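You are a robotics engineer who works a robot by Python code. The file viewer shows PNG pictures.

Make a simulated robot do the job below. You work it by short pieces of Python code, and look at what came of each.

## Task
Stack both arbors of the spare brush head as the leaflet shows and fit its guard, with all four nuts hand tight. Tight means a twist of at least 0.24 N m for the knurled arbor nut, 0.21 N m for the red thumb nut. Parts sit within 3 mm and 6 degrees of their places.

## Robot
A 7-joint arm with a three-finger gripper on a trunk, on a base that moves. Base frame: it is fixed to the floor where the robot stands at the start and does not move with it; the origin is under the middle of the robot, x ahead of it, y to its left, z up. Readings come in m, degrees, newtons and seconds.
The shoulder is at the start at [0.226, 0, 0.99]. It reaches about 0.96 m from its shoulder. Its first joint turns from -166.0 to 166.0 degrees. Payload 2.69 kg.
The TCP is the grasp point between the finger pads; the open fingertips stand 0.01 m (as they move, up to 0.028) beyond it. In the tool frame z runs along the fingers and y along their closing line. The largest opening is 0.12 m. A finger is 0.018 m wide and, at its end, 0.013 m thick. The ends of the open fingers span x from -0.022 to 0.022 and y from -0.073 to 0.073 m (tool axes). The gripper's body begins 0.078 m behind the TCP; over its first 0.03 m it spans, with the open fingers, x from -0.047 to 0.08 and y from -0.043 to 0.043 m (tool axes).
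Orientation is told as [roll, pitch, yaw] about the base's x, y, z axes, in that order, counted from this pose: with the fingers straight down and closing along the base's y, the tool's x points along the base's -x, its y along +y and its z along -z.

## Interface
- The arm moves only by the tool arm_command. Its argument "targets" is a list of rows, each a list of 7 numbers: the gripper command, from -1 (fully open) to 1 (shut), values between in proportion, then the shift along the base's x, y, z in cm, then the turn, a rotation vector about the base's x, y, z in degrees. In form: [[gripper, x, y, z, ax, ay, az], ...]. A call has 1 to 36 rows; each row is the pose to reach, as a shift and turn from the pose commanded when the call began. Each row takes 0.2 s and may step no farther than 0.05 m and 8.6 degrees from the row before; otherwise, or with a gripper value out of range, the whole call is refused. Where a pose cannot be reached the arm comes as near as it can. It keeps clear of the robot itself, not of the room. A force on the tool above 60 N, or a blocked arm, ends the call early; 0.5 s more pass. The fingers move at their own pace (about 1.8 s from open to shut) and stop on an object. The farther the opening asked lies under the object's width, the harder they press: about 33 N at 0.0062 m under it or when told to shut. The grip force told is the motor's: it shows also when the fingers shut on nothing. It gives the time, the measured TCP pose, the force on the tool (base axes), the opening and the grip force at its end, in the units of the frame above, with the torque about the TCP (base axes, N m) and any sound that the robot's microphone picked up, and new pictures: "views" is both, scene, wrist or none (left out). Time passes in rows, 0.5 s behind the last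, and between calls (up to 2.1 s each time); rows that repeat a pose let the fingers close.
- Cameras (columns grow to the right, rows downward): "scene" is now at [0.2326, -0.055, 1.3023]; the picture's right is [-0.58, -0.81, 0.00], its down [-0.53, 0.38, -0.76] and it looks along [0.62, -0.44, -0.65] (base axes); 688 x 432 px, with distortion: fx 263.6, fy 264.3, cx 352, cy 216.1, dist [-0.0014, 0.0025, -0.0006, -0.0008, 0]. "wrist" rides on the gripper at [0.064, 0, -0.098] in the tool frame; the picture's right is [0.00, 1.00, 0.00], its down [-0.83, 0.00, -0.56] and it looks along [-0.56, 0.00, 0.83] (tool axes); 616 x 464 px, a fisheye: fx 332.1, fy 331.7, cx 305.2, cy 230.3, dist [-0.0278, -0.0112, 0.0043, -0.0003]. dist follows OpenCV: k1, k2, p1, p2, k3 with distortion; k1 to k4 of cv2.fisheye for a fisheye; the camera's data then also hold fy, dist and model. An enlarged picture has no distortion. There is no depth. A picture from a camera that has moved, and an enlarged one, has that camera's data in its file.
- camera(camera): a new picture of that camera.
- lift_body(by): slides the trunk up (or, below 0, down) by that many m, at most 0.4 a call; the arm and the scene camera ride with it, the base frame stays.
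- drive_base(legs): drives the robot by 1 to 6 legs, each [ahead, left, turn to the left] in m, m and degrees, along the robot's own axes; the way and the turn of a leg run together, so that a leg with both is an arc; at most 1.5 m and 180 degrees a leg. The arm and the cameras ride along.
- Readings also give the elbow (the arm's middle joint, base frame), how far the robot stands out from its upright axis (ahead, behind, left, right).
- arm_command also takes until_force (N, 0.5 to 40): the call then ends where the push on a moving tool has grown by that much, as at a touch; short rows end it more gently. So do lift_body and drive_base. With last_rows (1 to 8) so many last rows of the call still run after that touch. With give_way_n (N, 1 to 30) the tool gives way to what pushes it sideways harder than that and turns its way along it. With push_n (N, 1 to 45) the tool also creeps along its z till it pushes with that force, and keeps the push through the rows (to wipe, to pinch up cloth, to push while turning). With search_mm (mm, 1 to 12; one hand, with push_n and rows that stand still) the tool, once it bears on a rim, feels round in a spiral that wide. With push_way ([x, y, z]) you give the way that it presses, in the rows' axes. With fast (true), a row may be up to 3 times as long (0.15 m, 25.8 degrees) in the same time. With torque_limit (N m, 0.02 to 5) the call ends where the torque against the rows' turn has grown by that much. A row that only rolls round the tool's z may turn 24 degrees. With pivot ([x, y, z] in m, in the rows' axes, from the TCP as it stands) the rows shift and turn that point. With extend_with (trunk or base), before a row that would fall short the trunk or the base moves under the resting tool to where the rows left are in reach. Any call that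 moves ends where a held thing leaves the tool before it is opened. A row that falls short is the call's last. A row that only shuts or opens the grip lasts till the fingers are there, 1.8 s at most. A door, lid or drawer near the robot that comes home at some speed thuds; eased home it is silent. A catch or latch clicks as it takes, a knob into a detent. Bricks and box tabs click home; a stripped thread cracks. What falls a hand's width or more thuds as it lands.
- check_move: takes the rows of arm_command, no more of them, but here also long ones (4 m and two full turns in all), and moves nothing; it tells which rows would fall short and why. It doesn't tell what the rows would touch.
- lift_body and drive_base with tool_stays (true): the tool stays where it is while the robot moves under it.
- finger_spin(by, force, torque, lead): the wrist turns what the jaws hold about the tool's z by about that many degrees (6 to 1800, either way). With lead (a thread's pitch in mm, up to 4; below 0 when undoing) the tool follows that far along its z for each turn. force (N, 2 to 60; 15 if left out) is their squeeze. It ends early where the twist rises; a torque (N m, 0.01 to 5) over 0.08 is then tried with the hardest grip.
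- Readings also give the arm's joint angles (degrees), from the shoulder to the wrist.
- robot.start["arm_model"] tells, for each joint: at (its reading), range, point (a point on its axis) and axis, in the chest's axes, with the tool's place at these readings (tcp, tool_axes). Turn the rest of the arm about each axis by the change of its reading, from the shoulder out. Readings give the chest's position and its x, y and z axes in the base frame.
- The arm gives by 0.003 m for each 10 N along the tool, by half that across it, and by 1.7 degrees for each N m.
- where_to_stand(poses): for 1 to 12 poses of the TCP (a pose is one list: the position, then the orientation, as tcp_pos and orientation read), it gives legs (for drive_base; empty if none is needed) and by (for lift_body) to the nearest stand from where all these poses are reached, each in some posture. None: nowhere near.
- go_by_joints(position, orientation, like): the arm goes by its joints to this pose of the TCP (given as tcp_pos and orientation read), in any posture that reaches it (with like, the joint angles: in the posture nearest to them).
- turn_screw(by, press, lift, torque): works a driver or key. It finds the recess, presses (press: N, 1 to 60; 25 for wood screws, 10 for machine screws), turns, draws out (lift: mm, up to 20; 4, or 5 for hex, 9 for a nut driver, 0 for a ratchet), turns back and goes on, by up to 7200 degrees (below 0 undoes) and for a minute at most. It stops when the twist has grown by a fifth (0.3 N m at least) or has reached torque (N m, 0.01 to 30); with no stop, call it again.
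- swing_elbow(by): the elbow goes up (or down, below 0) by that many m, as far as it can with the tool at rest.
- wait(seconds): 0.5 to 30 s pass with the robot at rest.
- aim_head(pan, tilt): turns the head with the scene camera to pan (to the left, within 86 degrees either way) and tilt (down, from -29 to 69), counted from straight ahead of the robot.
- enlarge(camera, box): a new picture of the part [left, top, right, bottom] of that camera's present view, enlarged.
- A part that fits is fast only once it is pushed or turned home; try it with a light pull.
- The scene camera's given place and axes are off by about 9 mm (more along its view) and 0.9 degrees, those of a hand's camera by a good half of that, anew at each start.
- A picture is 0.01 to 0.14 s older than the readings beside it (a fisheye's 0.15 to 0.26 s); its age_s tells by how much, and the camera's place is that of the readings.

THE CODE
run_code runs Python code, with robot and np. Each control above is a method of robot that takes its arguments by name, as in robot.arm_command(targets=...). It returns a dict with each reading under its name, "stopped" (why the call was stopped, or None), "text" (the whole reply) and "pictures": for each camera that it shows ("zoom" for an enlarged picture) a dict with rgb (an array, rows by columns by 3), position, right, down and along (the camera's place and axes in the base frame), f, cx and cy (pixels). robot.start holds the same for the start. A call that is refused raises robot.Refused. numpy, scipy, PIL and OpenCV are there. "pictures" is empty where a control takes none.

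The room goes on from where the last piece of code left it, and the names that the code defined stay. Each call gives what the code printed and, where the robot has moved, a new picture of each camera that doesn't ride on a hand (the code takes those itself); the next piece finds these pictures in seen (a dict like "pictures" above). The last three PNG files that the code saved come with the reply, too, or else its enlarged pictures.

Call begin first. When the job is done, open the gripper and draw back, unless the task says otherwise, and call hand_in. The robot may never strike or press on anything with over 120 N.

Request:
begin()

```text
The code runs in /workdir/runs/start0.
time_s: 0.0
tcp_pos: [0.4485, 0.3671, 1.0001]
orientation: [0.1, 0.0, 0.0]
force: [0.2, 0.1, 0.0]
wrist_torque: [-0.03, 0.02, 0.03]
width: 0.1197
grip_force: 0.1
joint angles: [-3.8, 105.5, -64.2, 104.8, -67.2, 109.7, -63.9]
elbow: [0.566, 0.0556, 1.1035]
trunk travel left (down, up): [-0.567, 0.046]
robot x, y, heading: [-0.0029, -0.0016, -0.1]
stands out: [0.636, 0.306, 0.45, 0.306]
chest position: [0.1259, 0.0003, 0.9905]
chest axes: [[1.0, 0.0, 0.0], [0.0, 1.0, 0.0], [0.0, 0.0, 1.0]]
head pan, tilt: [-35.7, 40.6]
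at 0 s; pictures: scene
```

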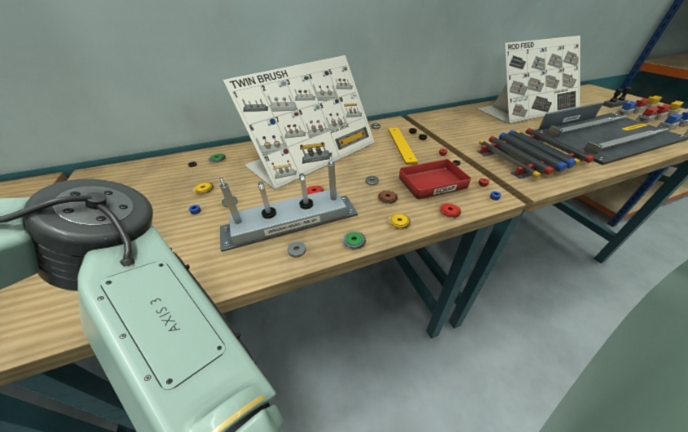

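```python
print(robot.start.keys())
for k,v in robot.start.items():
    if k not in('pictures','text'): print(k,v)
r=robot.enlarge(camera='scene',box=[215,45,385,195])
print(r['text'])
from PIL import Image
z=r['pictures']['zoom']
print({k:v for k,v in z.items() if k!='rgb'}, z['rgb'].shape)
Image.fromarray(z['rgb']).save('a.png')
r=robot.enlarge(camera='scene',box=[170,130,370,270])
Image.fromarray(r['pictures']['zoom']['rgb']).save('b.png')
r=robot.enlarge(camera='scene',box=[340,110,520,250])
Image.fromarray(r['pictures']['zoom']['rgb']).save('c.png')
```

```text
dict_keys(['stopped', 'text', 'time_s', 'tcp_pos', 'orientation', 'force', 'wrist_torque', 'width', 'grip_force', 'joint angles', 'elbow', 'trunk travel left (down, up)', 'robot x, y, heading', 'stands out', 'chest position', 'chest axes', 'head pan, tilt', 'pictures', 'arm_model'])
stopped None
time_s 0.0
tcp_pos [0.4485, 0.3671, 1.0001]
orientation [0.1, 0.0, 0.0]
force [0.2, 0.1, 0.0]
wrist_torque [-0.03, 0.02, 0.03]
width 0.1197
grip_force 0.1
joint angles [-3.8, 105.5, -64.2, 104.8, -67.2, 109.7, -63.9]
elbow [0.566, 0.0556, 1.1035]
trunk travel left (down, up) [-0.567, 0.046]
robot x, y, heading [-0.0029, -0.0016, -0.1]
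stands out [0.636, 0.306, 0.45, 0.306]
chest position [0.1259, 0.0003, 0.9905]
chest axes [[1.0, 0.0, 0.0], [0.0, 1.0, 0.0], [0.0, 0.0, 1.0]]
head pan, tilt [-35.7, 40.6]
arm_model {'at': [-3.78, 105.47, -64.21, 104.79, -67.19, 109.68, -63.88], 'range': [[-164.0, 164.0], [-66.0, 124.0], [-147.0, 147.0], [2.0, 147.0], [-164.0, 164.0], [-115.0, 115.0], [-172.0, 172.0]], 'point': [[0.1, 0.0, 0.1], [0.1, 0.0, 0.0], [0.2039, 0.0069, 0.0288], [0.44, 0.0543, 0.1108], [0.4235, 0.1618, 0.1626], [0.3219, 0.3687, 0.2451], [0.3219, 0.3688, 0.1751]], 'axis': [[0.0, 0.0, -1.0], [0.0659, -0.9978, 0.0], [0.9617, 0.0635, 0.2668], [-0.211, -0.4499, 0.8678], [-0.4148, 0.8451, 0.3373], [-0.8977, -0.4406, 0.0], [-0.0003, 0.0005, -1.0]], 'slides': [False, False, False, False, False, False, False], 'tcp': [0.3219, 0.3688, 0.0097], 'tool_axes': [[-1.0, -0.0004, 0.0003], [-0.0004, 1.0, 0.0005], [-0.0003, 0.0005, -1.0]]}
2.90 times; it has an f, cx and cy of its own
{'position': array([ 0.2326, -0.055 ,  1.3023]), 'right': array([-0.5831, -0.8124,  0.    ]), 'down': array([-0.5285,  0.3793, -0.7595]), 'along': array([ 0.617 , -0.4429, -0.6505]), 'f': 763.6, 'cx': 494.2, 'cy': 493.9, 'age_s': 0.023} (433, 688, 3)
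at 0 s; pictures: a.png, b.png, c.png
```

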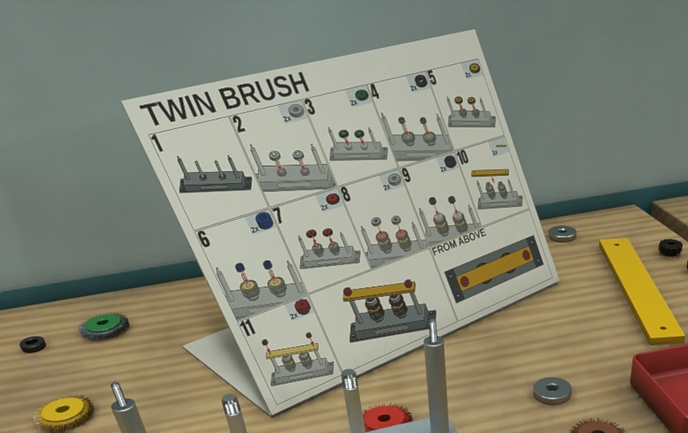

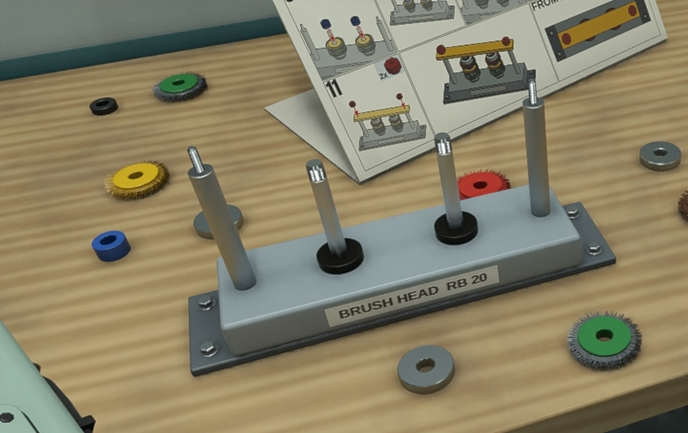

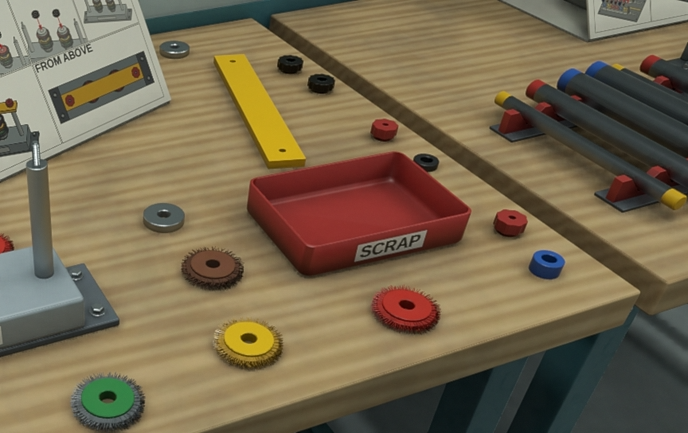

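```python
def zoom(box,name,cam='scene'):
    r=robot.enlarge(camera=cam,box=box)
    z=r['pictures']['zoom']
    Image.fromarray(z['rgb']).save(name)
    return z
zoom([235,70,305,125],'a.png');zoom([295,55,365,110],'b.png');zoom([245,110,315,160],'c.png')
```

```text
at 0 s; pictures: a.png, b.png, c.png
```

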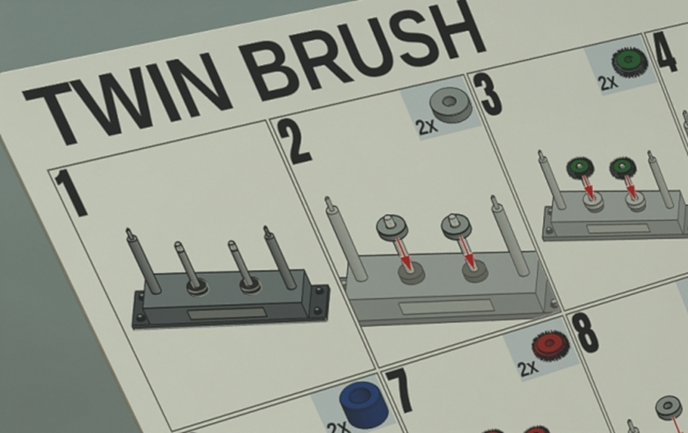

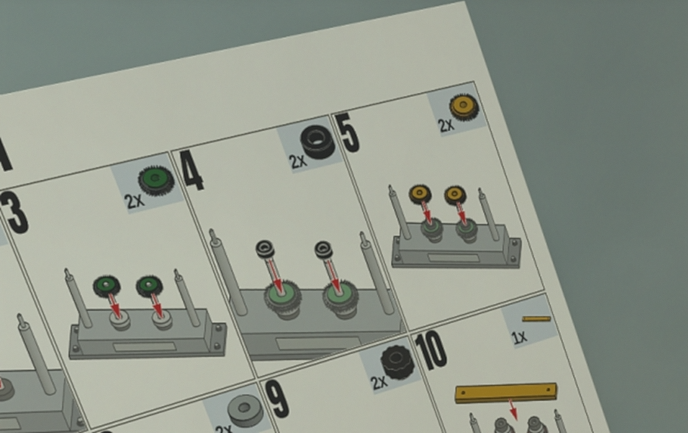

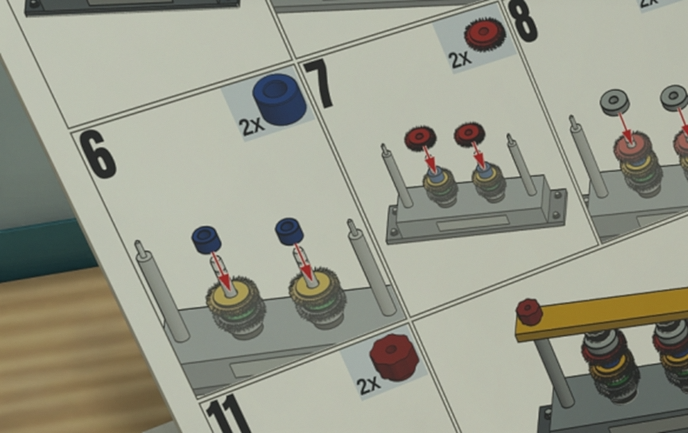

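```python
zoom([300,95,370,145],'a.png');zoom([290,125,375,175],'b.png');zoom([255,140,325,190],'c.png')
```

```text
at 0 s; pictures: a.png, b.png, c.png
```

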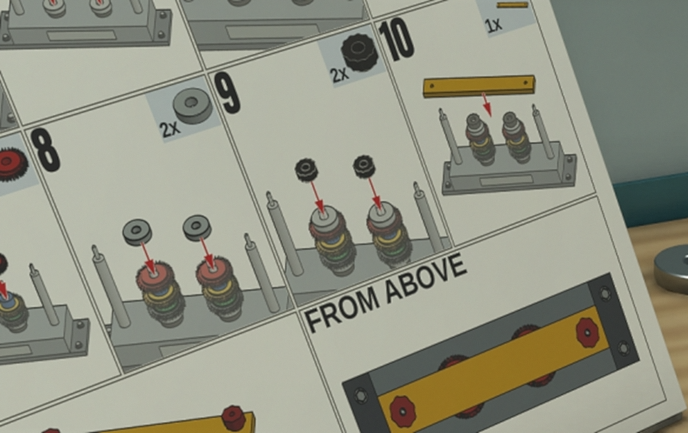

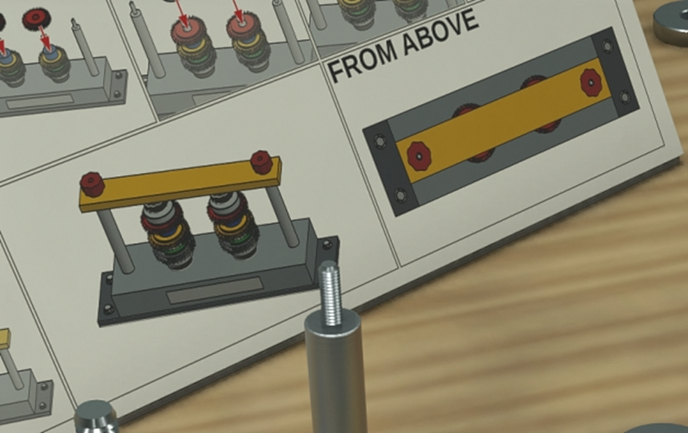

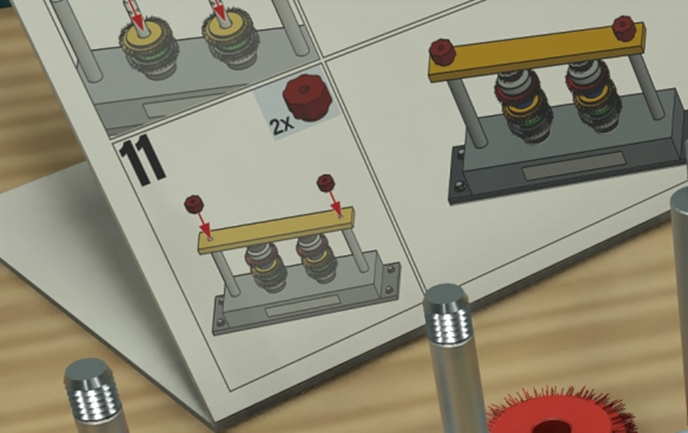

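```python
import cv2
from scipy.spatial.transform import Rotation as Rot
np.set_printoptions(precision=4,suppress=True,linewidth=160)
def ray(p,u,v):
    fx=p['f'];fy=p.get('fy',fx)
    K=np.array([[fx,0,p['cx']],[0,fy,p['cy']],[0,0,1.]])
    pt=np.array([[[u,v]]],float)
    if 'dist' in p and p.get('dist') is not None:
        if 'fish' in str(p.get('model','')):
            n=cv2.fisheye.undistortPoints(pt,K,np.array(p['dist'],float))[0,0]
        else: n=cv2.undistortPoints(pt,K,np.array(p['dist'],float))[0,0]
    else: n=np.array([(u-p['cx'])/fx,(v-p['cy'])/fy])
    d=n[0]*np.array(p['right'])+n[1]*np.array(p['down'])+np.array(p['along'])
    return np.array(p['position']),d/np.linalg.norm(d)
def onz(p,u,v,z):
    o,d=ray(p,u,v); return o+d*(z-o[2])/d[2]
s0=robot.start['pictures']['scene']
print({k:v for k,v in s0.items() if k!='rgb'})
for z in (0.7,0.8,0.9):
  print(z)
  for n,(u,v) in dict(edgeL=(0,385),edgeR=(525,207),backR=(405,117),baseFL=(222,250),baseFR=(357,214),baseBL=(220,226),grn=(217,157)).items():
    print(n,onz(s0,u,v,z))
r=robot.camera(camera='wrist');w=r['pictures']['wrist'];print({k:v for k,v in w.items() if k!='rgb'})
Image.fromarray(w['rgb']).save('a.png')
```

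```text
{'position': array([ 0.2326, -0.055 ,  1.3023]), 'right': array([-0.5831, -0.8124,  0.    ]), 'down': array([-0.5285,  0.3793, -0.7595]), 'along': array([ 0.617 , -0.4429, -0.6505]), 'f': 263.6, 'cx': 352.0, 'cy': 216.1, 'fy': 264.3, 'dist': array([-0.0014,  0.0025, -0.0006, -0.0008,  0.    ]), 'model': 'radial', 'age_s': 0.023}
0.7
edgeL [0.7923 0.4081 0.7   ]
edgeR [ 0.4754 -1.0097  0.7   ]
backR [ 1.3815 -1.2875  0.7   ]
baseFL [ 0.9062 -0.0501  0.7   ]
baseFR [ 0.8028 -0.4861  0.7   ]
baseBL [ 1.021  -0.0747  0.7   ]
grn [ 1.5264 -0.1954  0.7   ]
0.8
edgeL [0.6993 0.3312 0.8   ]
edgeR [ 0.4351 -0.8512  0.8   ]
backR [ 1.1908 -1.0829  0.8   ]
baseFL [ 0.7943 -0.0509  0.8   ]
baseFR [ 0.7081 -0.4146  0.8   ]
baseBL [ 0.8901 -0.0714  0.8   ]
grn [ 1.3116 -0.1721  0.8   ]
0.9
edgeL [0.6064 0.2543 0.9   ]
edgeR [ 0.3948 -0.6927  0.9   ]
backR [ 1.     -0.8783  0.9   ]
baseFL [ 0.6825 -0.0517  0.9   ]
baseFR [ 0.6135 -0.343   0.9   ]
baseBL [ 0.7592 -0.0682  0.9   ]
grn [ 1.0968 -0.1487  0.9   ]
{'position': array([0.3842, 0.3685, 1.098 ]), 'right': array([-0.0045,  1.    ,  0.0006]), 'down': array([0.8309, 0.0034, 0.5565]), 'along': array([ 0.5565,  0.0031, -0.8309]), 'f': 332.1, 'cx': 305.2, 'cy': 230.3, 'fy': 331.7, 'dist': array([-0.0278, -0.0112,  0.0043, -0.0003]), 'model': 'fisheye', 'age_s': 0.215}
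at 0 s; pictures: a.png
```

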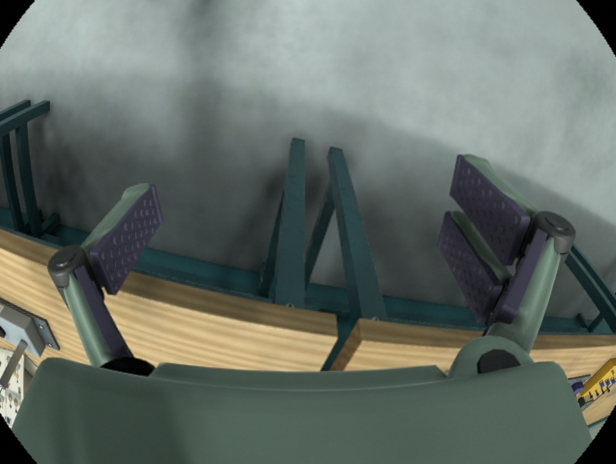

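```python
r=robot.aim_head(pan=20,tilt=35);Image.fromarray(r['pictures']['scene']['rgb']).save('a.png')
r=robot.aim_head(pan=-75,tilt=40);Image.fromarray(r['pictures']['scene']['rgb']).save('b.png')
r=robot.lift_body(by=-0.15);print(r['text'])
r=robot.aim_head(pan=-35.7,tilt=40.6);s1=r['pictures']['scene'];Image.fromarray(s1['rgb']).save('c.png')
print({k:v for k,v in s1.items() if k!='rgb'})
```

```text
time_s: 6.2
tcp_pos: [0.4478, 0.3694, 0.8514]
orientation: [0.1, 0.0, 0.0]
force: [-0.3, 0.4, -0.2]
wrist_torque: [-0.03, -0.01, 0.01]
width: 0.1197
grip_force: 0.1
joint angles: [-3.8, 105.4, -64.2, 104.9, -67.2, 109.7, -63.8]
elbow: [0.5677, 0.0547, 0.9538]
trunk travel left (down, up): [-0.417, 0.196]
robot x, y, heading: [-0.0029, -0.0016, -0.1]
stands out: [0.637, 0.306, 0.45, 0.306]
chest position: [0.1253, 0.0005, 0.8407]
chest axes: [[1.0, 0.0, -0.0001], [0.0, 1.0, 0.0], [0.0001, 0.0, 1.0]]
head pan, tilt: [-75.0, 39.9]
{'position': array([ 0.2325, -0.055 ,  1.1533]), 'right': array([-0.5835, -0.8121,  0.    ]), 'down': array([-0.5289,  0.38  , -0.7588]), 'along': array([ 0.6163, -0.4428, -0.6513]), 'f': 263.6, 'cx': 352.0, 'cy': 216.1, 'fy': 264.3, 'dist': array([-0.0014,  0.0025, -0.0006, -0.0008,  0.    ]), 'model': 'radial', 'age_s': 0.035}
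at 8 s; pictures: scene, a.png, b.png, c.png
```

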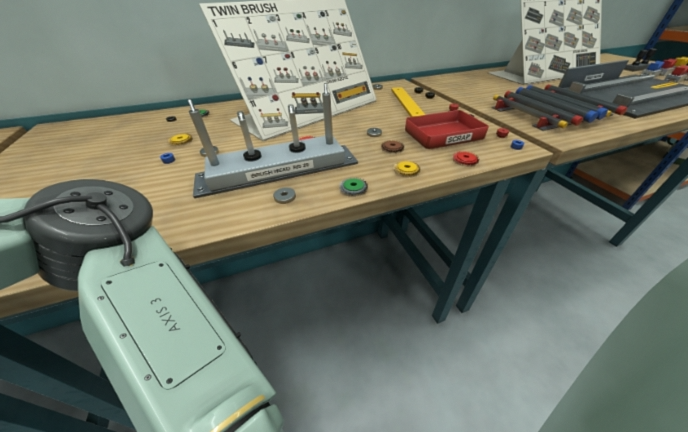

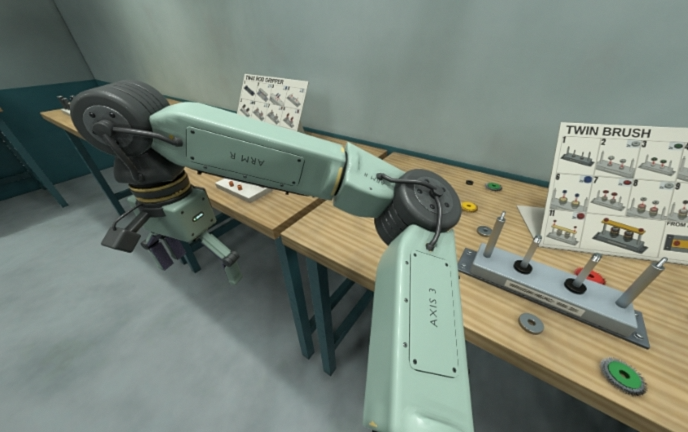

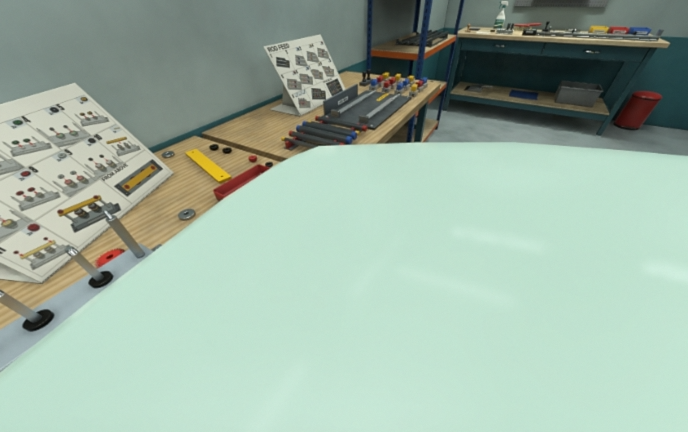

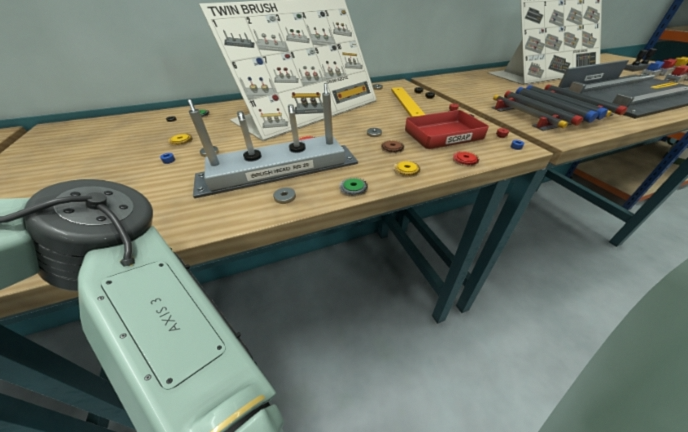

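```python
def tri(obs):
    A=np.zeros((3,3));b=np.zeros(3)
    for p,u,v in obs:
        o,d=ray(p,u,v);M=np.eye(3)-np.outer(d,d);A+=M;b+=M@o
    x=np.linalg.solve(A,b)
    res=[np.linalg.norm(np.cross(x-ray(p,u,v)[0],ray(p,u,v)[1])) for p,u,v in obs]
    return x,np.array(res)
for n,a,b in [('washer',(296.5,248),(284.5,194)),('green',(355,239),(354,184.5)),('yellow',(400.5,219.5),(407.5,166.5)),('red',(451,209),(466,157)),('corner',(525.5,206),(554,153)),('postL',(221,179),(190,100)),('postR',(330,152),(327,84)),('arbL',(260,182),(240,113)),('arbR',(302,174),(291,106))]:
    print(n,*tri([(s0,*a),(s1,*b)]))
r=robot.lift_body(by=0.19);print(r['text'])
```

```text
washer [ 0.6347 -0.1885  0.8611] [0.001 0.001]
green [ 0.5764 -0.3086  0.8671] [0.0014 0.0014]
yellow [ 0.5653 -0.4417  0.8667] [0.0013 0.0013]
red [ 0.5182 -0.5786  0.8668] [0.0011 0.0011]
corner [ 0.4054 -0.7338  0.8773] [0.0001 0.0001]
postL [ 0.7455 -0.103   1.0177] [0.0006 0.0006]
postR [ 0.7333 -0.3511  1.0077] [0.0012 0.0012]
arbL [ 0.7481 -0.1748  0.9818] [0.0011 0.0011]
arbR [ 0.7192 -0.2633  0.985 ] [0.0011 0.0011]
time_s: 10.7
tcp_pos: [0.4489, 0.3683, 1.0396]
orientation: [0.1, 0.1, 0.0]
force: [0.0, 0.5, 0.2]
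wrist_torque: [-0.04, 0.0, 0.0]
width: 0.1197
grip_force: 0.0
joint angles: [-3.8, 105.2, -64.2, 105.0, -67.4, 109.7, -63.8]
elbow: [0.5652, 0.0553, 1.1423]
trunk travel left (down, up): [-0.607, 0.006]
robot x, y, heading: [-0.0029, -0.0016, -0.1]
stands out: [0.637, 0.306, 0.45, 0.306]
chest position: [0.1263, -0.0001, 1.0314]
chest axes: [[1.0, 0.0, 0.0], [0.0, 1.0, 0.0], [0.0, 0.0, 1.0]]
head pan, tilt: [-35.7, 40.6]
at 11 s; pictures: scene
```

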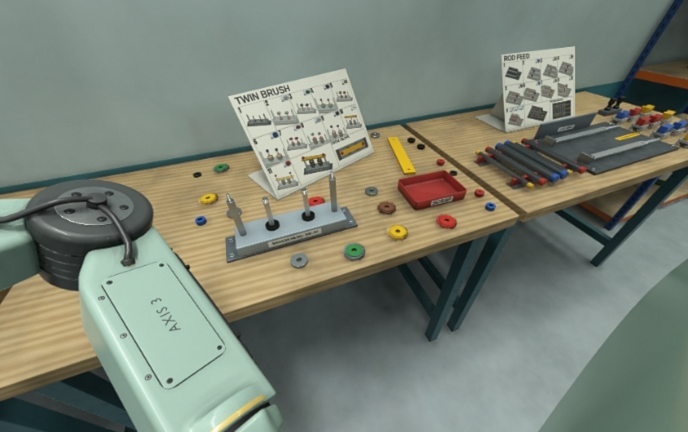

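```python
P0=dict(edgeL=(0,385),edgeR=(525,207),backR=(405,117),baseFL=(222,250),baseFR=(357,214),baseBL=(220,226),
 grnB=(217,157),spA=(192,164),yelB=(204,188),bluA=(195,209),wB=(230,202),redB=(315,190),wF=(296.5,248),grnF=(355,239),yelF=(400.5,219.5),redF=(451,209),brown=(388,196),wM=(372,180),wFar=(376,126),
 guard0=(394,129),guard1=(411,161),nut1=(412,131),nut2=(423,137),tn1=(443,151),spB=(457,162),tn2=(484,182),bluB=(495,195),leafFL=(275,189),leafFR=(375,143),leafBL=(245,166),trayFL=(418,197),trayFR=(469,185))
e0=onz(s0,0,385,.86);e1=onz(s0,525,207,.86);print(e0,e1)
t=(e0-e1);t/=np.linalg.norm(t);n=np.array([t[1],-t[0],0]);print(n,np.degrees(np.arctan2(n[1],n[0])))
for k,(u,v) in P0.items():
    p=onz(s0,u,v,.865);print(k,p,'depth,left',round(p@n,3),round(p@t,3))
for k,(u,v) in dict(leafTL=(223,79),leafTR=(345,55)).items(): pass
print(tri([(s0,223,79),(s1,200,3)]))
print(e0@n)
```

```text
[0.6436 0.2851 0.86  ] [ 0.4109 -0.7561  0.86  ]
[ 0.9759 -0.2181  0.    ] -12.597696564618312
edgeL [0.6389 0.2812 0.865 ] depth,left 0.562 0.414
edgeR [ 0.4089 -0.7482  0.865 ] depth,left 0.562 -0.641
backR [ 1.0668 -0.9499  0.865 ] depth,left 1.248 -0.694
baseFL [ 0.7216 -0.0514  0.865 ] depth,left 0.715 0.107
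baseFR [ 0.6466 -0.368   0.865 ] depth,left 0.711 -0.218
baseBL [ 0.805  -0.0693  0.865 ] depth,left 0.801 0.108
grnB [ 1.172  -0.1569  0.865 ] depth,left 1.178 0.102
spA [ 1.1701 -0.077   0.865 ] depth,left 1.159 0.18
yelB [ 0.9998 -0.0762  0.865 ] depth,left 0.992 0.144
bluA [ 0.9111 -0.034   0.865 ] depth,left 0.897 0.166
wB [ 0.8882 -0.1177  0.865 ] depth,left 0.893 0.079
redB [ 0.8032 -0.3334  0.865 ] depth,left 0.857 -0.15
wF [ 0.6309 -0.1882  0.865 ] depth,left 0.657 -0.046
grnF [ 0.5773 -0.311   0.865 ] depth,left 0.631 -0.178
yelF [ 0.5656 -0.4441  0.865 ] depth,left 0.649 -0.31
redF [ 0.5185 -0.5814  0.865 ] depth,left 0.633 -0.454
brown [ 0.6587 -0.4849  0.865 ] depth,left 0.749 -0.33
wM [ 0.7484 -0.5     0.865 ] depth,left 0.839 -0.325
wFar [ 1.0632 -0.7765  0.865 ] depth,left 1.207 -0.526
guard0 [ 0.9953 -0.8169  0.865 ] depth,left 1.15 -0.58
guard1 [ 0.7627 -0.6804  0.865 ] depth,left 0.893 -0.498
nut1 [ 0.9374 -0.8629  0.865 ] depth,left 1.103 -0.638
nut2 [ 0.8712 -0.8562  0.865 ] depth,left 1.037 -0.646
tn1 [ 0.7475 -0.826   0.865 ] depth,left 0.91 -0.643
spB [ 0.6678 -0.801   0.865 ] depth,left 0.826 -0.636
tn2 [ 0.5435 -0.7666  0.865 ] depth,left 0.698 -0.63
bluB [ 0.4864 -0.7329  0.865 ] depth,left 0.635 -0.609
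leafFL [ 0.875  -0.2418  0.865 ] depth,left 0.907 -0.045
leafFR [ 0.9397 -0.6692  0.865 ] depth,left 1.063 -0.448
leafBL [ 1.0555 -0.2149  0.865 ] depth,left 1.077 0.02
trayFL [ 0.6064 -0.5497  0.865 ] depth,left 0.712 -0.404
trayFR [ 0.5599 -0.7162  0.865 ] depth,left 0.703 -0.577
(array([ 1.0228, -0.2174,  1.1294]), array([0.0006, 0.0006]))
0.5659142606581019
at 11 s; pictures: none, as the robot has not moved
```

```python
R0=np.diag([-1.,1,-1])
def Rof(ori): return Rot.from_euler('xyz',ori,degrees=True).as_matrix()@R0
def oriof(R): return Rot.from_matrix(R@R0.T).as_euler('xyz',degrees=True)
S=dict(g=-1.0)
def upd(r):
    S['r']=r
    return r
def brief(r):
    print('t',r['time_s'],'stop',r['stopped'],'tcp',r['tcp_pos'],'ori',r['orientation'],'F',r['force'],'T',r['wrist_torque'],'w',r['width'],'gf',r['grip_force'],'elb',r['elbow'],'q',r['joint angles'])
r=robot.arm_command(targets=[[-1,0,0,0,0,0,-20*(i+1)] for i in range(5)],views='wrist')
print(r['text']);Image.fromarray(r['pictures']['wrist']['rgb']).save('a.png')
print(r.keys())
```

```text
time_s: 12.1
tcp_pos: [0.448, 0.3699, 1.0409]
orientation: [0.1, 0.1, -100.3]
force: [0.3, 0.1, 0.4]
wrist_torque: [-0.06, 0.0, 0.0]
width: 0.1197
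grip_force: 0.1
joint angles: [0.4, 115.1, -70.8, 104.7, -60.5, 100.4, 31.6]
elbow: [0.5485, 0.0279, 1.1905]
joints allow a turn about the tool's z of: [140.0, -210.0]
trunk travel left (down, up): [-0.607, 0.006]
robot x, y, heading: [-0.0029, -0.0016, -0.1]
stands out: [0.622, 0.306, 0.457, 0.306]
chest position: [0.1249, -0.0008, 1.0303]
chest axes: [[1.0, 0.0, 0.0], [0.0, 1.0, 0.0], [0.0, 0.0, 1.0]]
head pan, tilt: [-35.7, 40.6]
dict_keys(['stopped', 'text', 'time_s', 'tcp_pos', 'orientation', 'force', 'wrist_torque', 'width', 'grip_force', 'joint angles', 'elbow', "joints allow a turn about the tool's z of", 'trunk travel left (down, up)', 'robot x, y, heading', 'stands out', 'chest position', 'chest axes', 'head pan, tilt', 'pictures'])
at 12 s; pictures: scene, a.png
```

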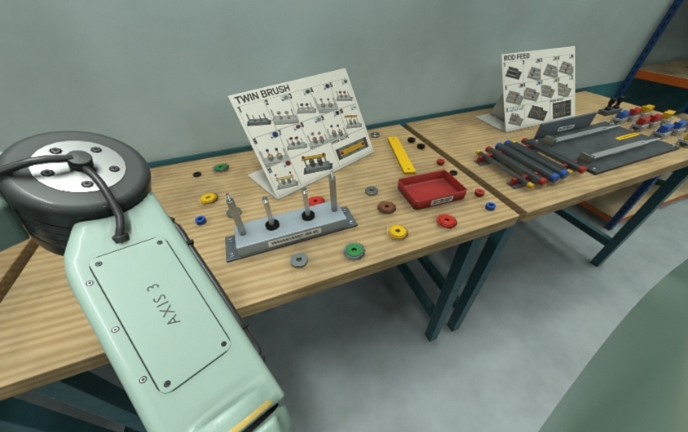

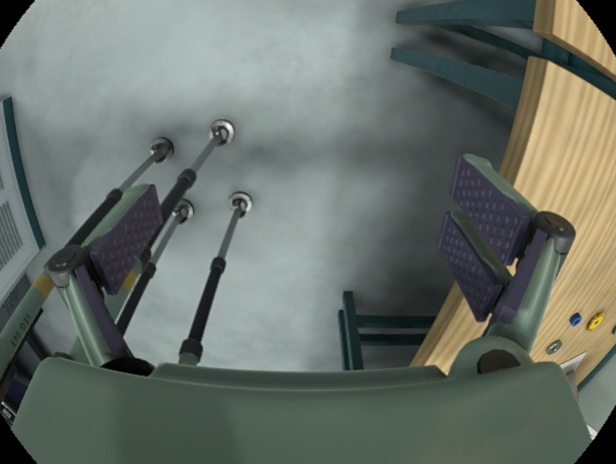

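```python
r=robot.arm_command(targets=[[-1,0,0,0,0,0,-20*(i+1)] for i in range(2)],views='wrist')
# tilt camera upward about tool y
R=Rof(r['orientation']);ax=R[:,1]
rows=[[-1,0,0,0,*(ax*-8*(i+1))] for i in range(5)]
print(robot.check_move(targets=rows)['text'])
r=robot.arm_command(targets=rows,views='wrist');brief(r)
Image.fromarray(r['pictures']['wrist']['rgb'][::-1,::-1]).save('a.png');wb=r['pictures']['wrist']
print(wb['position'],wb['along'])
```

```text
every row is in reach
t 14.3 stop None tcp [0.4476, 0.3691, 1.0396] ori [0.0, -40.1, -140.2] F [-0.5, -0.8, -0.3] T [-0.02, 0.0, 0.0] w 0.1197 gf 0.0 elb [0.5265, 0.106, 1.2006] q [-13.2, 119.0, -96.7, 77.3, -27.7, 115.2, 56.7]
[0.5339 0.4409 1.0749] [-0.7365 -0.6165 -0.2783]
at 14 s; pictures: scene, a.png
```

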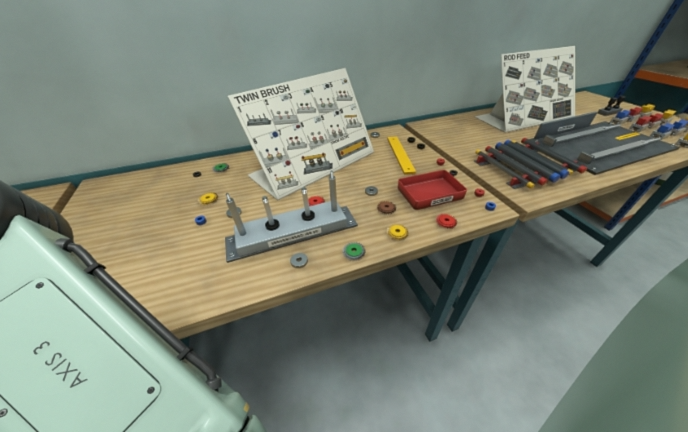

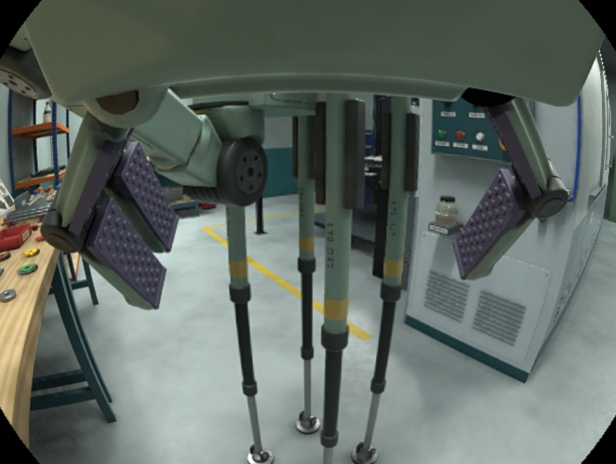

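```python
for (u,v) in [(261,458),(307,424),(366,454)]:
    print(onz(wb,615-u,463-v,0.03))
rows=[[-1,0,0,0,*(ax*8*(i+1))] for i in range(5)]
r=robot.arm_command(targets=rows,views='wrist');brief(r);w=r['pictures']['wrist']
Image.fromarray(w['rgb']).save('a.png')
ang=np.radians(-12.6);N=np.array([np.cos(ang),np.sin(ang),0]);T=np.array([-np.sin(ang),np.cos(ang),0]);Z=np.array([0,0,1.])
def tb(d,l,z=0): return d*N+l*T+z*Z
def dl(p): p=np.array(p); return np.array([p@N,p@T,p[2]])
for pts in ([(1.18,.1),(1.16,.18),(.75,0),(.75,-.1)],[(1.21,-.526),(1.1,-.64),(.75,0),(.75,-.1)],[(1.18,.1),(1.21,-.526)]):
    print(robot.where_to_stand(poses=[[*tb(d,l,0.88),0,0,-12.6] for d,l in pts])['text'])
```

```text
[ 0.103  -0.1416  0.03  ]
[-0.1445 -0.136   0.03  ]
[-0.1542  0.1364  0.03  ]
t 15.8 stop None tcp [0.4479, 0.3684, 1.0403] ori [0.2, 0.1, -139.9] F [-0.8, 0.6, 0.5] T [0.02, -0.01, -0.01] w 0.1197 gf 0.0 elb [0.5483, 0.0303, 1.1947] q [0.5, 115.4, -70.9, 104.8, -60.3, 100.2, 71.3]
legs: [[0.45, 0.075, 0.0]]
by: -0.1
legs: [[0.375, -0.375, 0.0], [0.0, 0.0, -15.0]]
by: -0.1
legs: [[0.375, -0.375, 0.0], [0.0, 0.0, -15.0]]
by: 0.0
at 16 s; pictures: scene, a.png
```

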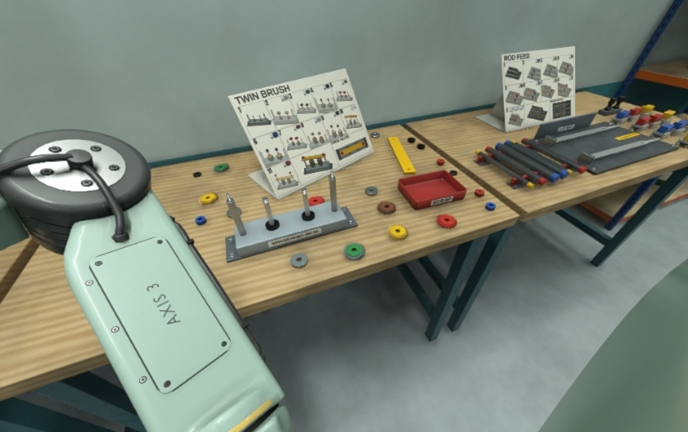

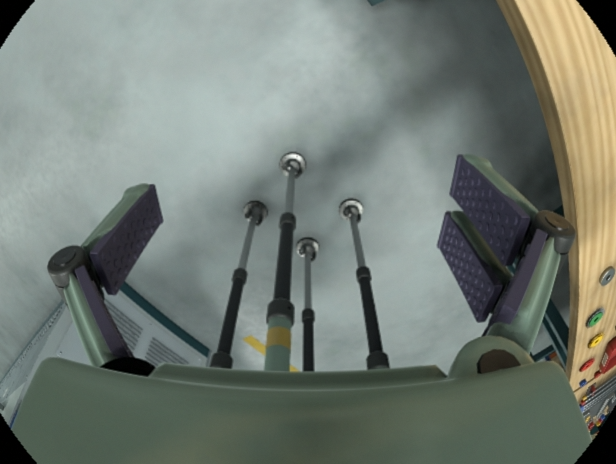

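```python
r=robot.arm_command(targets=[[-1,0,0,0,0,0,20*(i+1)] for i in range(7)]);brief(r)
r=robot.drive_base(legs=[[0,0,-12.5],[0.18,-0.05,0]]);print(r['text'])
r=robot.aim_head(pan=-15,tilt=45)
```

```text
t 17.7 stop None tcp [0.448, 0.3684, 1.0398] ori [-0.1, 0.1, -0.1] F [0.4, -0.1, 0.3] T [0.02, 0.0, -0.01] w 0.1197 gf 0.1 elb [0.5555, 0.0445, 1.1664] q [-1.7, 110.2, -67.4, 104.6, -63.8, 105.3, -66.1]
time_s: 20.2
tcp_pos: [0.6827, 0.1749, 1.04]
orientation: [0.0, 0.0, -12.7]
force: [0.4, -0.4, 0.8]
wrist_torque: [-0.01, 0.03, 0.01]
width: 0.1197
grip_force: 0.0
joint angles: [-1.7, 110.2, -67.4, 104.6, -63.8, 105.2, -66.0]
elbow: [0.719, -0.167, 1.1639]
trunk travel left (down, up): [-0.606, 0.007]
robot x, y, heading: [0.1669, -0.0861, -12.7]
stands out: [0.631, 0.306, 0.451, 0.306]
chest position: [0.288, -0.116, 1.0288]
chest axes: [[0.976, -0.2176, -0.0003], [0.2176, 0.976, 0.0], [0.0003, -0.0001, 1.0]]
head pan, tilt: [-35.7, 40.6]
at 21 s; pictures: scene
```

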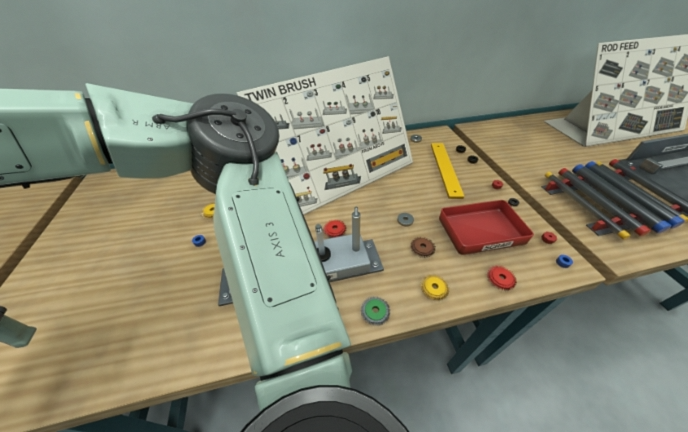

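```python
def sync(r):
    S['p']=np.array(r['tcp_pos'],float);S['R']=Rof(r['orientation']);S['r']=r
def Ryaw(y): return Rof([0,0,y-12.6])   # yaw in table frame
def mkrows(p0,Ra,p1,Rb,g,step,astep,P0=None,RR0=None):
    P0=p0 if P0 is None else P0; RR0=Ra if RR0 is None else RR0
    rv=Rot.from_matrix(Rb@Ra.T).as_rotvec()
    n=max(1,int(np.ceil(np.linalg.norm(p1-p0)/step-1e-9)),int(np.ceil(np.degrees(np.linalg.norm(rv))/astep-1e-9)))
    out=[]
    for i in range(1,n+1):
        s=i/n
        Ri=Rot.from_rotvec(rv*s).as_matrix()@Ra
        out.append([g,*((p0+(p1-p0)*s-P0)*100),*np.degrees(Rot.from_matrix(Ri@RR0.T).as_rotvec())])
    return [[float(x) for x in o] for o in out]
def move(p=None,R=None,g=None,step=0.03,astep=8,hold=0,check=True,v=True,**kw):
    p=S['p'].copy() if p is None else np.array(p,float); R=S['R'] if R is None else R
    if g is not None: S['g']=g
    rows=mkrows(S['p'],S['R'],p,R,S['g'],step,astep)
    rows+= [rows[-1]]*hold
    assert len(rows)<=36,len(rows)
    if check and len(rows)>1+hold:
        t=robot.check_move(targets=rows)['text']
        if 'every row is in reach' not in t: raise RuntimeError(t)
    r=robot.arm_command(targets=rows,**kw)
    if r['stopped'] or 'push_n' in kw or 'give_way_n' in kw: sync(r)
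    else: S['p']=p;S['R']=R;S['r']=r
    if v: st(r)
    return r
def st(r):
    e=(np.array(r['tcp_pos'])-S['p'])*1000
    print('t',r['time_s'],'stop:',r['stopped'],'| dl',dl(r['tcp_pos']),'err',e.round(1),'ori',r['orientation'],'F',r['force'],'T',r['wrist_torque'],'w',r['width'],'gf',r['grip_force'],'elb',dl(r['elbow']).round(2),'q',[round(x) for x in r['joint angles']])
def wrist(name=None):
    w=robot.camera(camera='wrist')['pictures']['wrist']
    if name: Image.fromarray(w['rgb']).save(name)
    return w
sync(r)
print(r['text'])
move(S['p']+[0,0,0.05],Ryaw(0))
move(tb(0.72,0.10,1.09));wrist('a.png')
move(tb(0.72,-0.05,1.09));wrist('b.png');
```

```text
time_s: 21.5
tcp_pos: [0.6831, 0.1746, 1.0402]
orientation: [0.0, -0.1, -12.7]
force: [-0.1, -0.5, -0.7]
wrist_torque: [-0.02, 0.0, 0.01]
width: 0.1197
grip_force: 0.1
joint angles: [-1.7, 110.2, -67.4, 104.6, -63.8, 105.2, -66.0]
elbow: [0.719, -0.167, 1.1639]
trunk travel left (down, up): [-0.606, 0.007]
robot x, y, heading: [0.1673, -0.0898, -12.5]
stands out: [0.631, 0.306, 0.451, 0.306]
chest position: [0.2884, -0.1163, 1.0289]
chest axes: [[0.976, -0.2176, 0.0], [0.2176, 0.976, 0.0], [0.0, 0.0, 1.0]]
head pan, tilt: [-15.1, 44.9]
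t 22.3 stop: None | dl [0.6279 0.3187 1.0897] err [-0.8 -0.5 -0.5] ori [0.0, 0.0, -12.7] F [-0.3, 0.1, 0.1] T [-0.01, 0.01, 0.0] w 0.1197 gf 0.0 elb [ 0.72 -0.    1.19] q [-3, 114, -64, 99, -60, 109, -68]
t 24.4 stop: None | dl [0.7182 0.1001 1.0893] err [-1.8  0.5 -0.7] ori [0.3, 0.1, -12.6] F [-0.5, 0.3, 0.3] T [-0.04, 0.02, 0.03] w 0.1197 gf 0.1 elb [ 0.68 -0.23  1.18] q [38, 111, -54, 113, -54, 111, -91]
t 25.9 stop: None | dl [ 0.7187 -0.0506  1.0907] err [-1.5 -0.3  0.7] ori [0.0, 0.0, -12.5] F [0.0, 0.1, 0.4] T [-0.05, 0.0, -0.01] w 0.1197 gf 0.0 elb [ 0.56 -0.34  1.18] q [68, 112, -51, 118, -50, 110, -114]
at 26 s; pictures: scene, a.png, b.png
```

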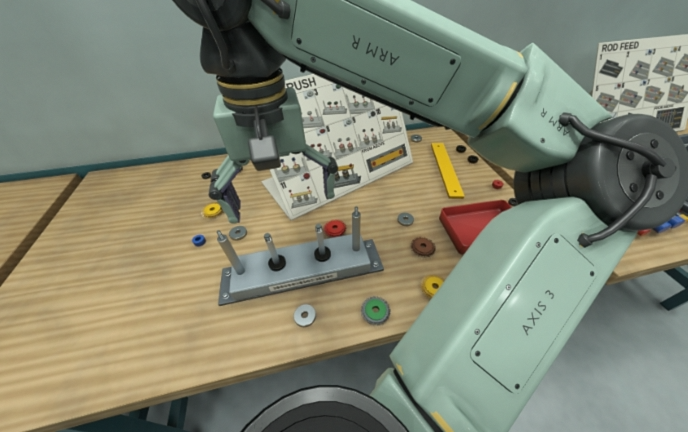

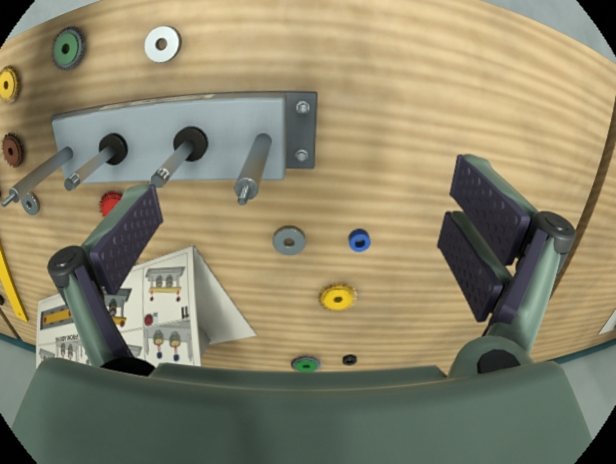

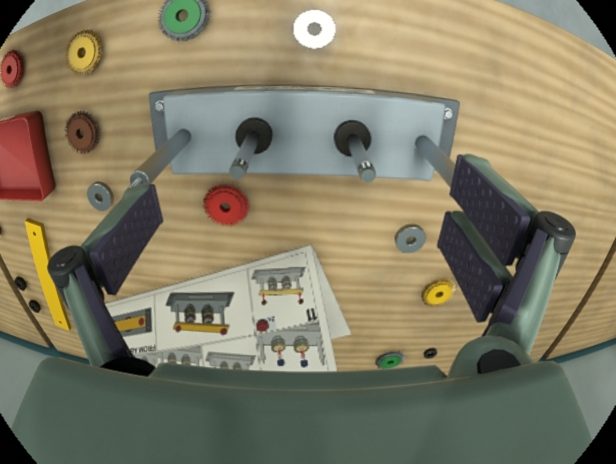

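```python
z=zoom([215,105,395,235],'a.png','wrist');print({k:v for k,v in z.items() if k!='rgb'},z['rgb'].shape)
zoom([150,0,350,100],'b.png','wrist');zoom([380,210,470,320],'c.png','wrist');
```

```text
{'position': array([ 0.6287, -0.1932,  1.1887]), 'right': array([ 0.2141,  0.9768, -0.0012]), 'down': array([ 0.8126, -0.1774,  0.5552]), 'along': array([ 0.5422, -0.1199, -0.8317]), 'f': 1045.3, 'cx': 308.5, 'cy': 514.7, 'age_s': 0.186} (616, 616, 3)
at 26 s; pictures: a.png, b.png, c.png
```

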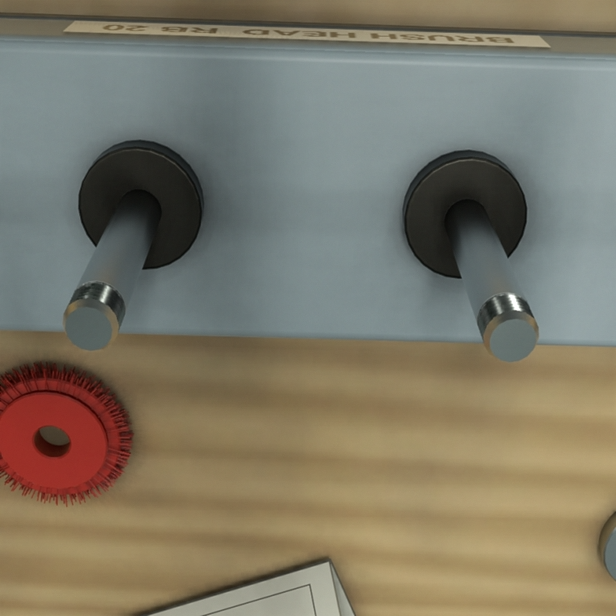

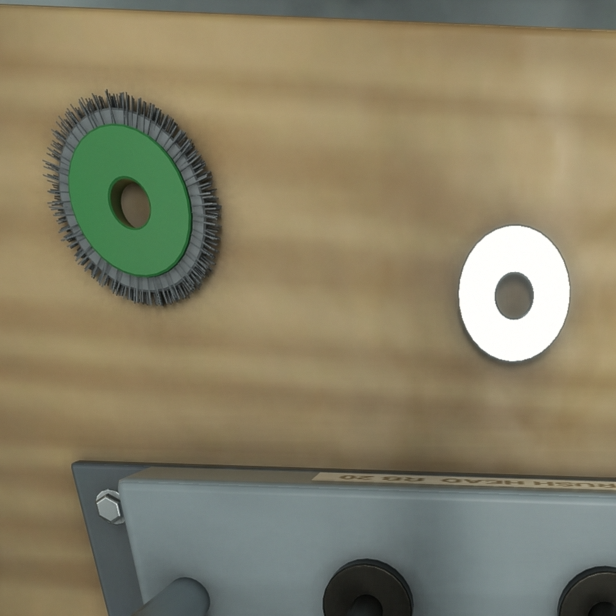

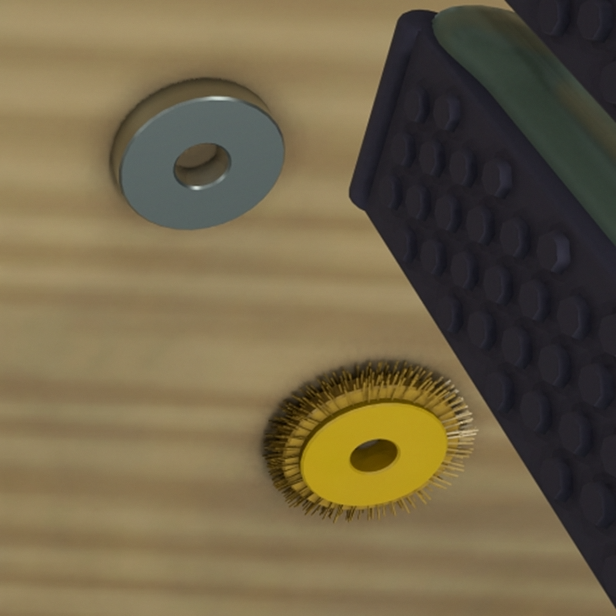

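```python
def proj(p,X):
    X=np.atleast_2d(X)-np.array(p['position'])
    c=np.stack([X@np.array(p['right']),X@np.array(p['down']),X@np.array(p['along'])],1)
    fx=p['f'];fy=p.get('fy',fx)
    if 'fish' in str(p.get('model','')):
        rr=np.hypot(c[:,0],c[:,1]);th=np.arctan2(rr,c[:,2]);k=p['dist']
        td=th*(1+k[0]*th**2+k[1]*th**4+k[2]*th**6+k[3]*th**8);s=td/np.maximum(rr,1e-9)
        return np.stack([fx*c[:,0]*s+p['cx'],fy*c[:,1]*s+p['cy']],1)
    return np.stack([fx*c[:,0]/c[:,2]+p['cx'],fy*c[:,1]/c[:,2]+p['cy']],1)
def look(w,X,rad,cam='wrist'):
    uv=proj(w,X)[0];d=np.linalg.norm(np.array(X)-w['position']);h=max(rad/d*w['f'],22)
    H,W=w['rgb'].shape[:2]
    box=[int(max(0,uv[0]-h)),int(max(0,uv[1]-h)),int(min(W,uv[0]+h+1)),int(min(H,uv[1]+h+1))]
    if not(5<uv[0]<W-5 and 5<uv[1]<H-5): return None
    return robot.enlarge(camera=cam,box=box)['pictures']['zoom']
w=wrist()
F=dict(arbR=onz(w,238,171,.983),arbL=onz(w,367,173,.983),colR=onz(w,254,136,.9),colL=onz(w,352,138,.9),redB=onz(w,226,206,.868),grnF=onz(w,182,16,.868),wB=onz(w,411,239,.866),brown=onz(w,82,132,.868))
for k in F:print(k,dl(F[k]))
CAL=[]
def grab():
    w=wrist();d=dict(w=w,p=S['p'].copy(),R=S['R'].copy(),r=S['r'],z={})
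    for k in F:
        try:d['z'][k]=look(w,F[k],0.02 if 'arb' in k else 0.036)
        except robot.Refused as e: print(k,e)
    CAL.append(d)
grab()
for (d,l,z,y) in [(0.76,-0.08,1.06,0),(0.76,-0.08,1.07,40),(0.76,-0.06,1.07,-45),(0.77,-0.09,1.07,-90),(0.77,-0.06,1.07,-135),(0.78,-0.06,1.07,-180)]:
    move(tb(d,l,z),Ryaw(y),hold=2);grab()
Image.fromarray(np.vstack([np.hstack([c['w']['rgb'] for c in CAL[1:4]]),np.hstack([c['w']['rgb'] for c in CAL[4:7]])])).save('a.png')
```

```text
arbR [ 0.7446 -0.0971  0.983 ]
arbL [ 0.7458 -0.0091  0.983 ]
colR [ 0.7456 -0.0979  0.9   ]
colL [ 0.7473 -0.0089  0.9   ]
redB [ 0.8372 -0.1407  0.868 ]
grnF [ 0.624  -0.1696  0.868 ]
wB [0.8835 0.0799 0.866 ]
brown [ 0.7321 -0.3138  0.868 ]
t 27.1 stop: None | dl [ 0.7604 -0.0812  1.059 ] err [ 0.2 -1.2 -1. ] ori [0.0, 0.1, -12.5] F [0.5, 0.0, -0.3] T [0.01, 0.03, -0.01] w 0.1197 gf 0.1 elb [ 0.55 -0.35  1.17] q [70, 110, -58, 116, -56, 107, -123]
t 28.7 stop: None | dl [ 0.76   -0.0802  1.0701] err [-0.  -0.2  0.1] ori [-0.1, 0.2, 27.5] F [-0.7, 0.0, -0.3] T [0.03, 0.01, -0.02] w 0.1197 gf 0.1 elb [ 0.57 -0.35  1.15] q [66, 106, -55, 114, -58, 113, -160]
t 31.6 stop: None | dl [ 0.76   -0.0606  1.0695] err [-0.1 -0.6 -0.5] ori [-0.2, 0.1, -57.3] F [-0.2, 0.8, -0.4] T [0.01, -0.02, -0.02] w 0.1197 gf 0.0 elb [ 0.55 -0.33  1.2 ] q [69, 116, -60, 114, -53, 103, -78]
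t 33.2 stop: None | dl [ 0.7693 -0.0905  1.0687] err [-0.8 -0.3 -1.3] ori [-0.2, 0.2, -102.8] F [0.1, -0.3, 0.9] T [0.01, 0.0, 0.02] w 0.1197 gf 0.0 elb [ 0.52 -0.34  1.21] q [74, 118, -62, 112, -53, 102, -40]
t 34.9 stop: None | dl [ 0.7699 -0.0592  1.0694] err [ 0.   0.8 -0.6] ori [0.0, 0.1, -147.7] F [-0.2, 0.0, 0.2] T [0.04, 0.02, 0.01] w 0.1197 gf 0.0 elb [ 0.55 -0.33  1.2 ] q [68, 117, -61, 113, -53, 103, 11]
t 36.6 stop: None | dl [ 0.7795 -0.0593  1.0697] err [-0.3  0.8 -0.3] ori [-0.1, 0.1, 167.2] F [0.1, -0.2, -0.5] T [-0.01, 0.0, 0.01] w 0.1197 gf 0.0 elb [ 0.56 -0.33  1.2 ] q [67, 117, -62, 111, -54, 103, 55]
at 37 s; pictures: scene, a.png
```

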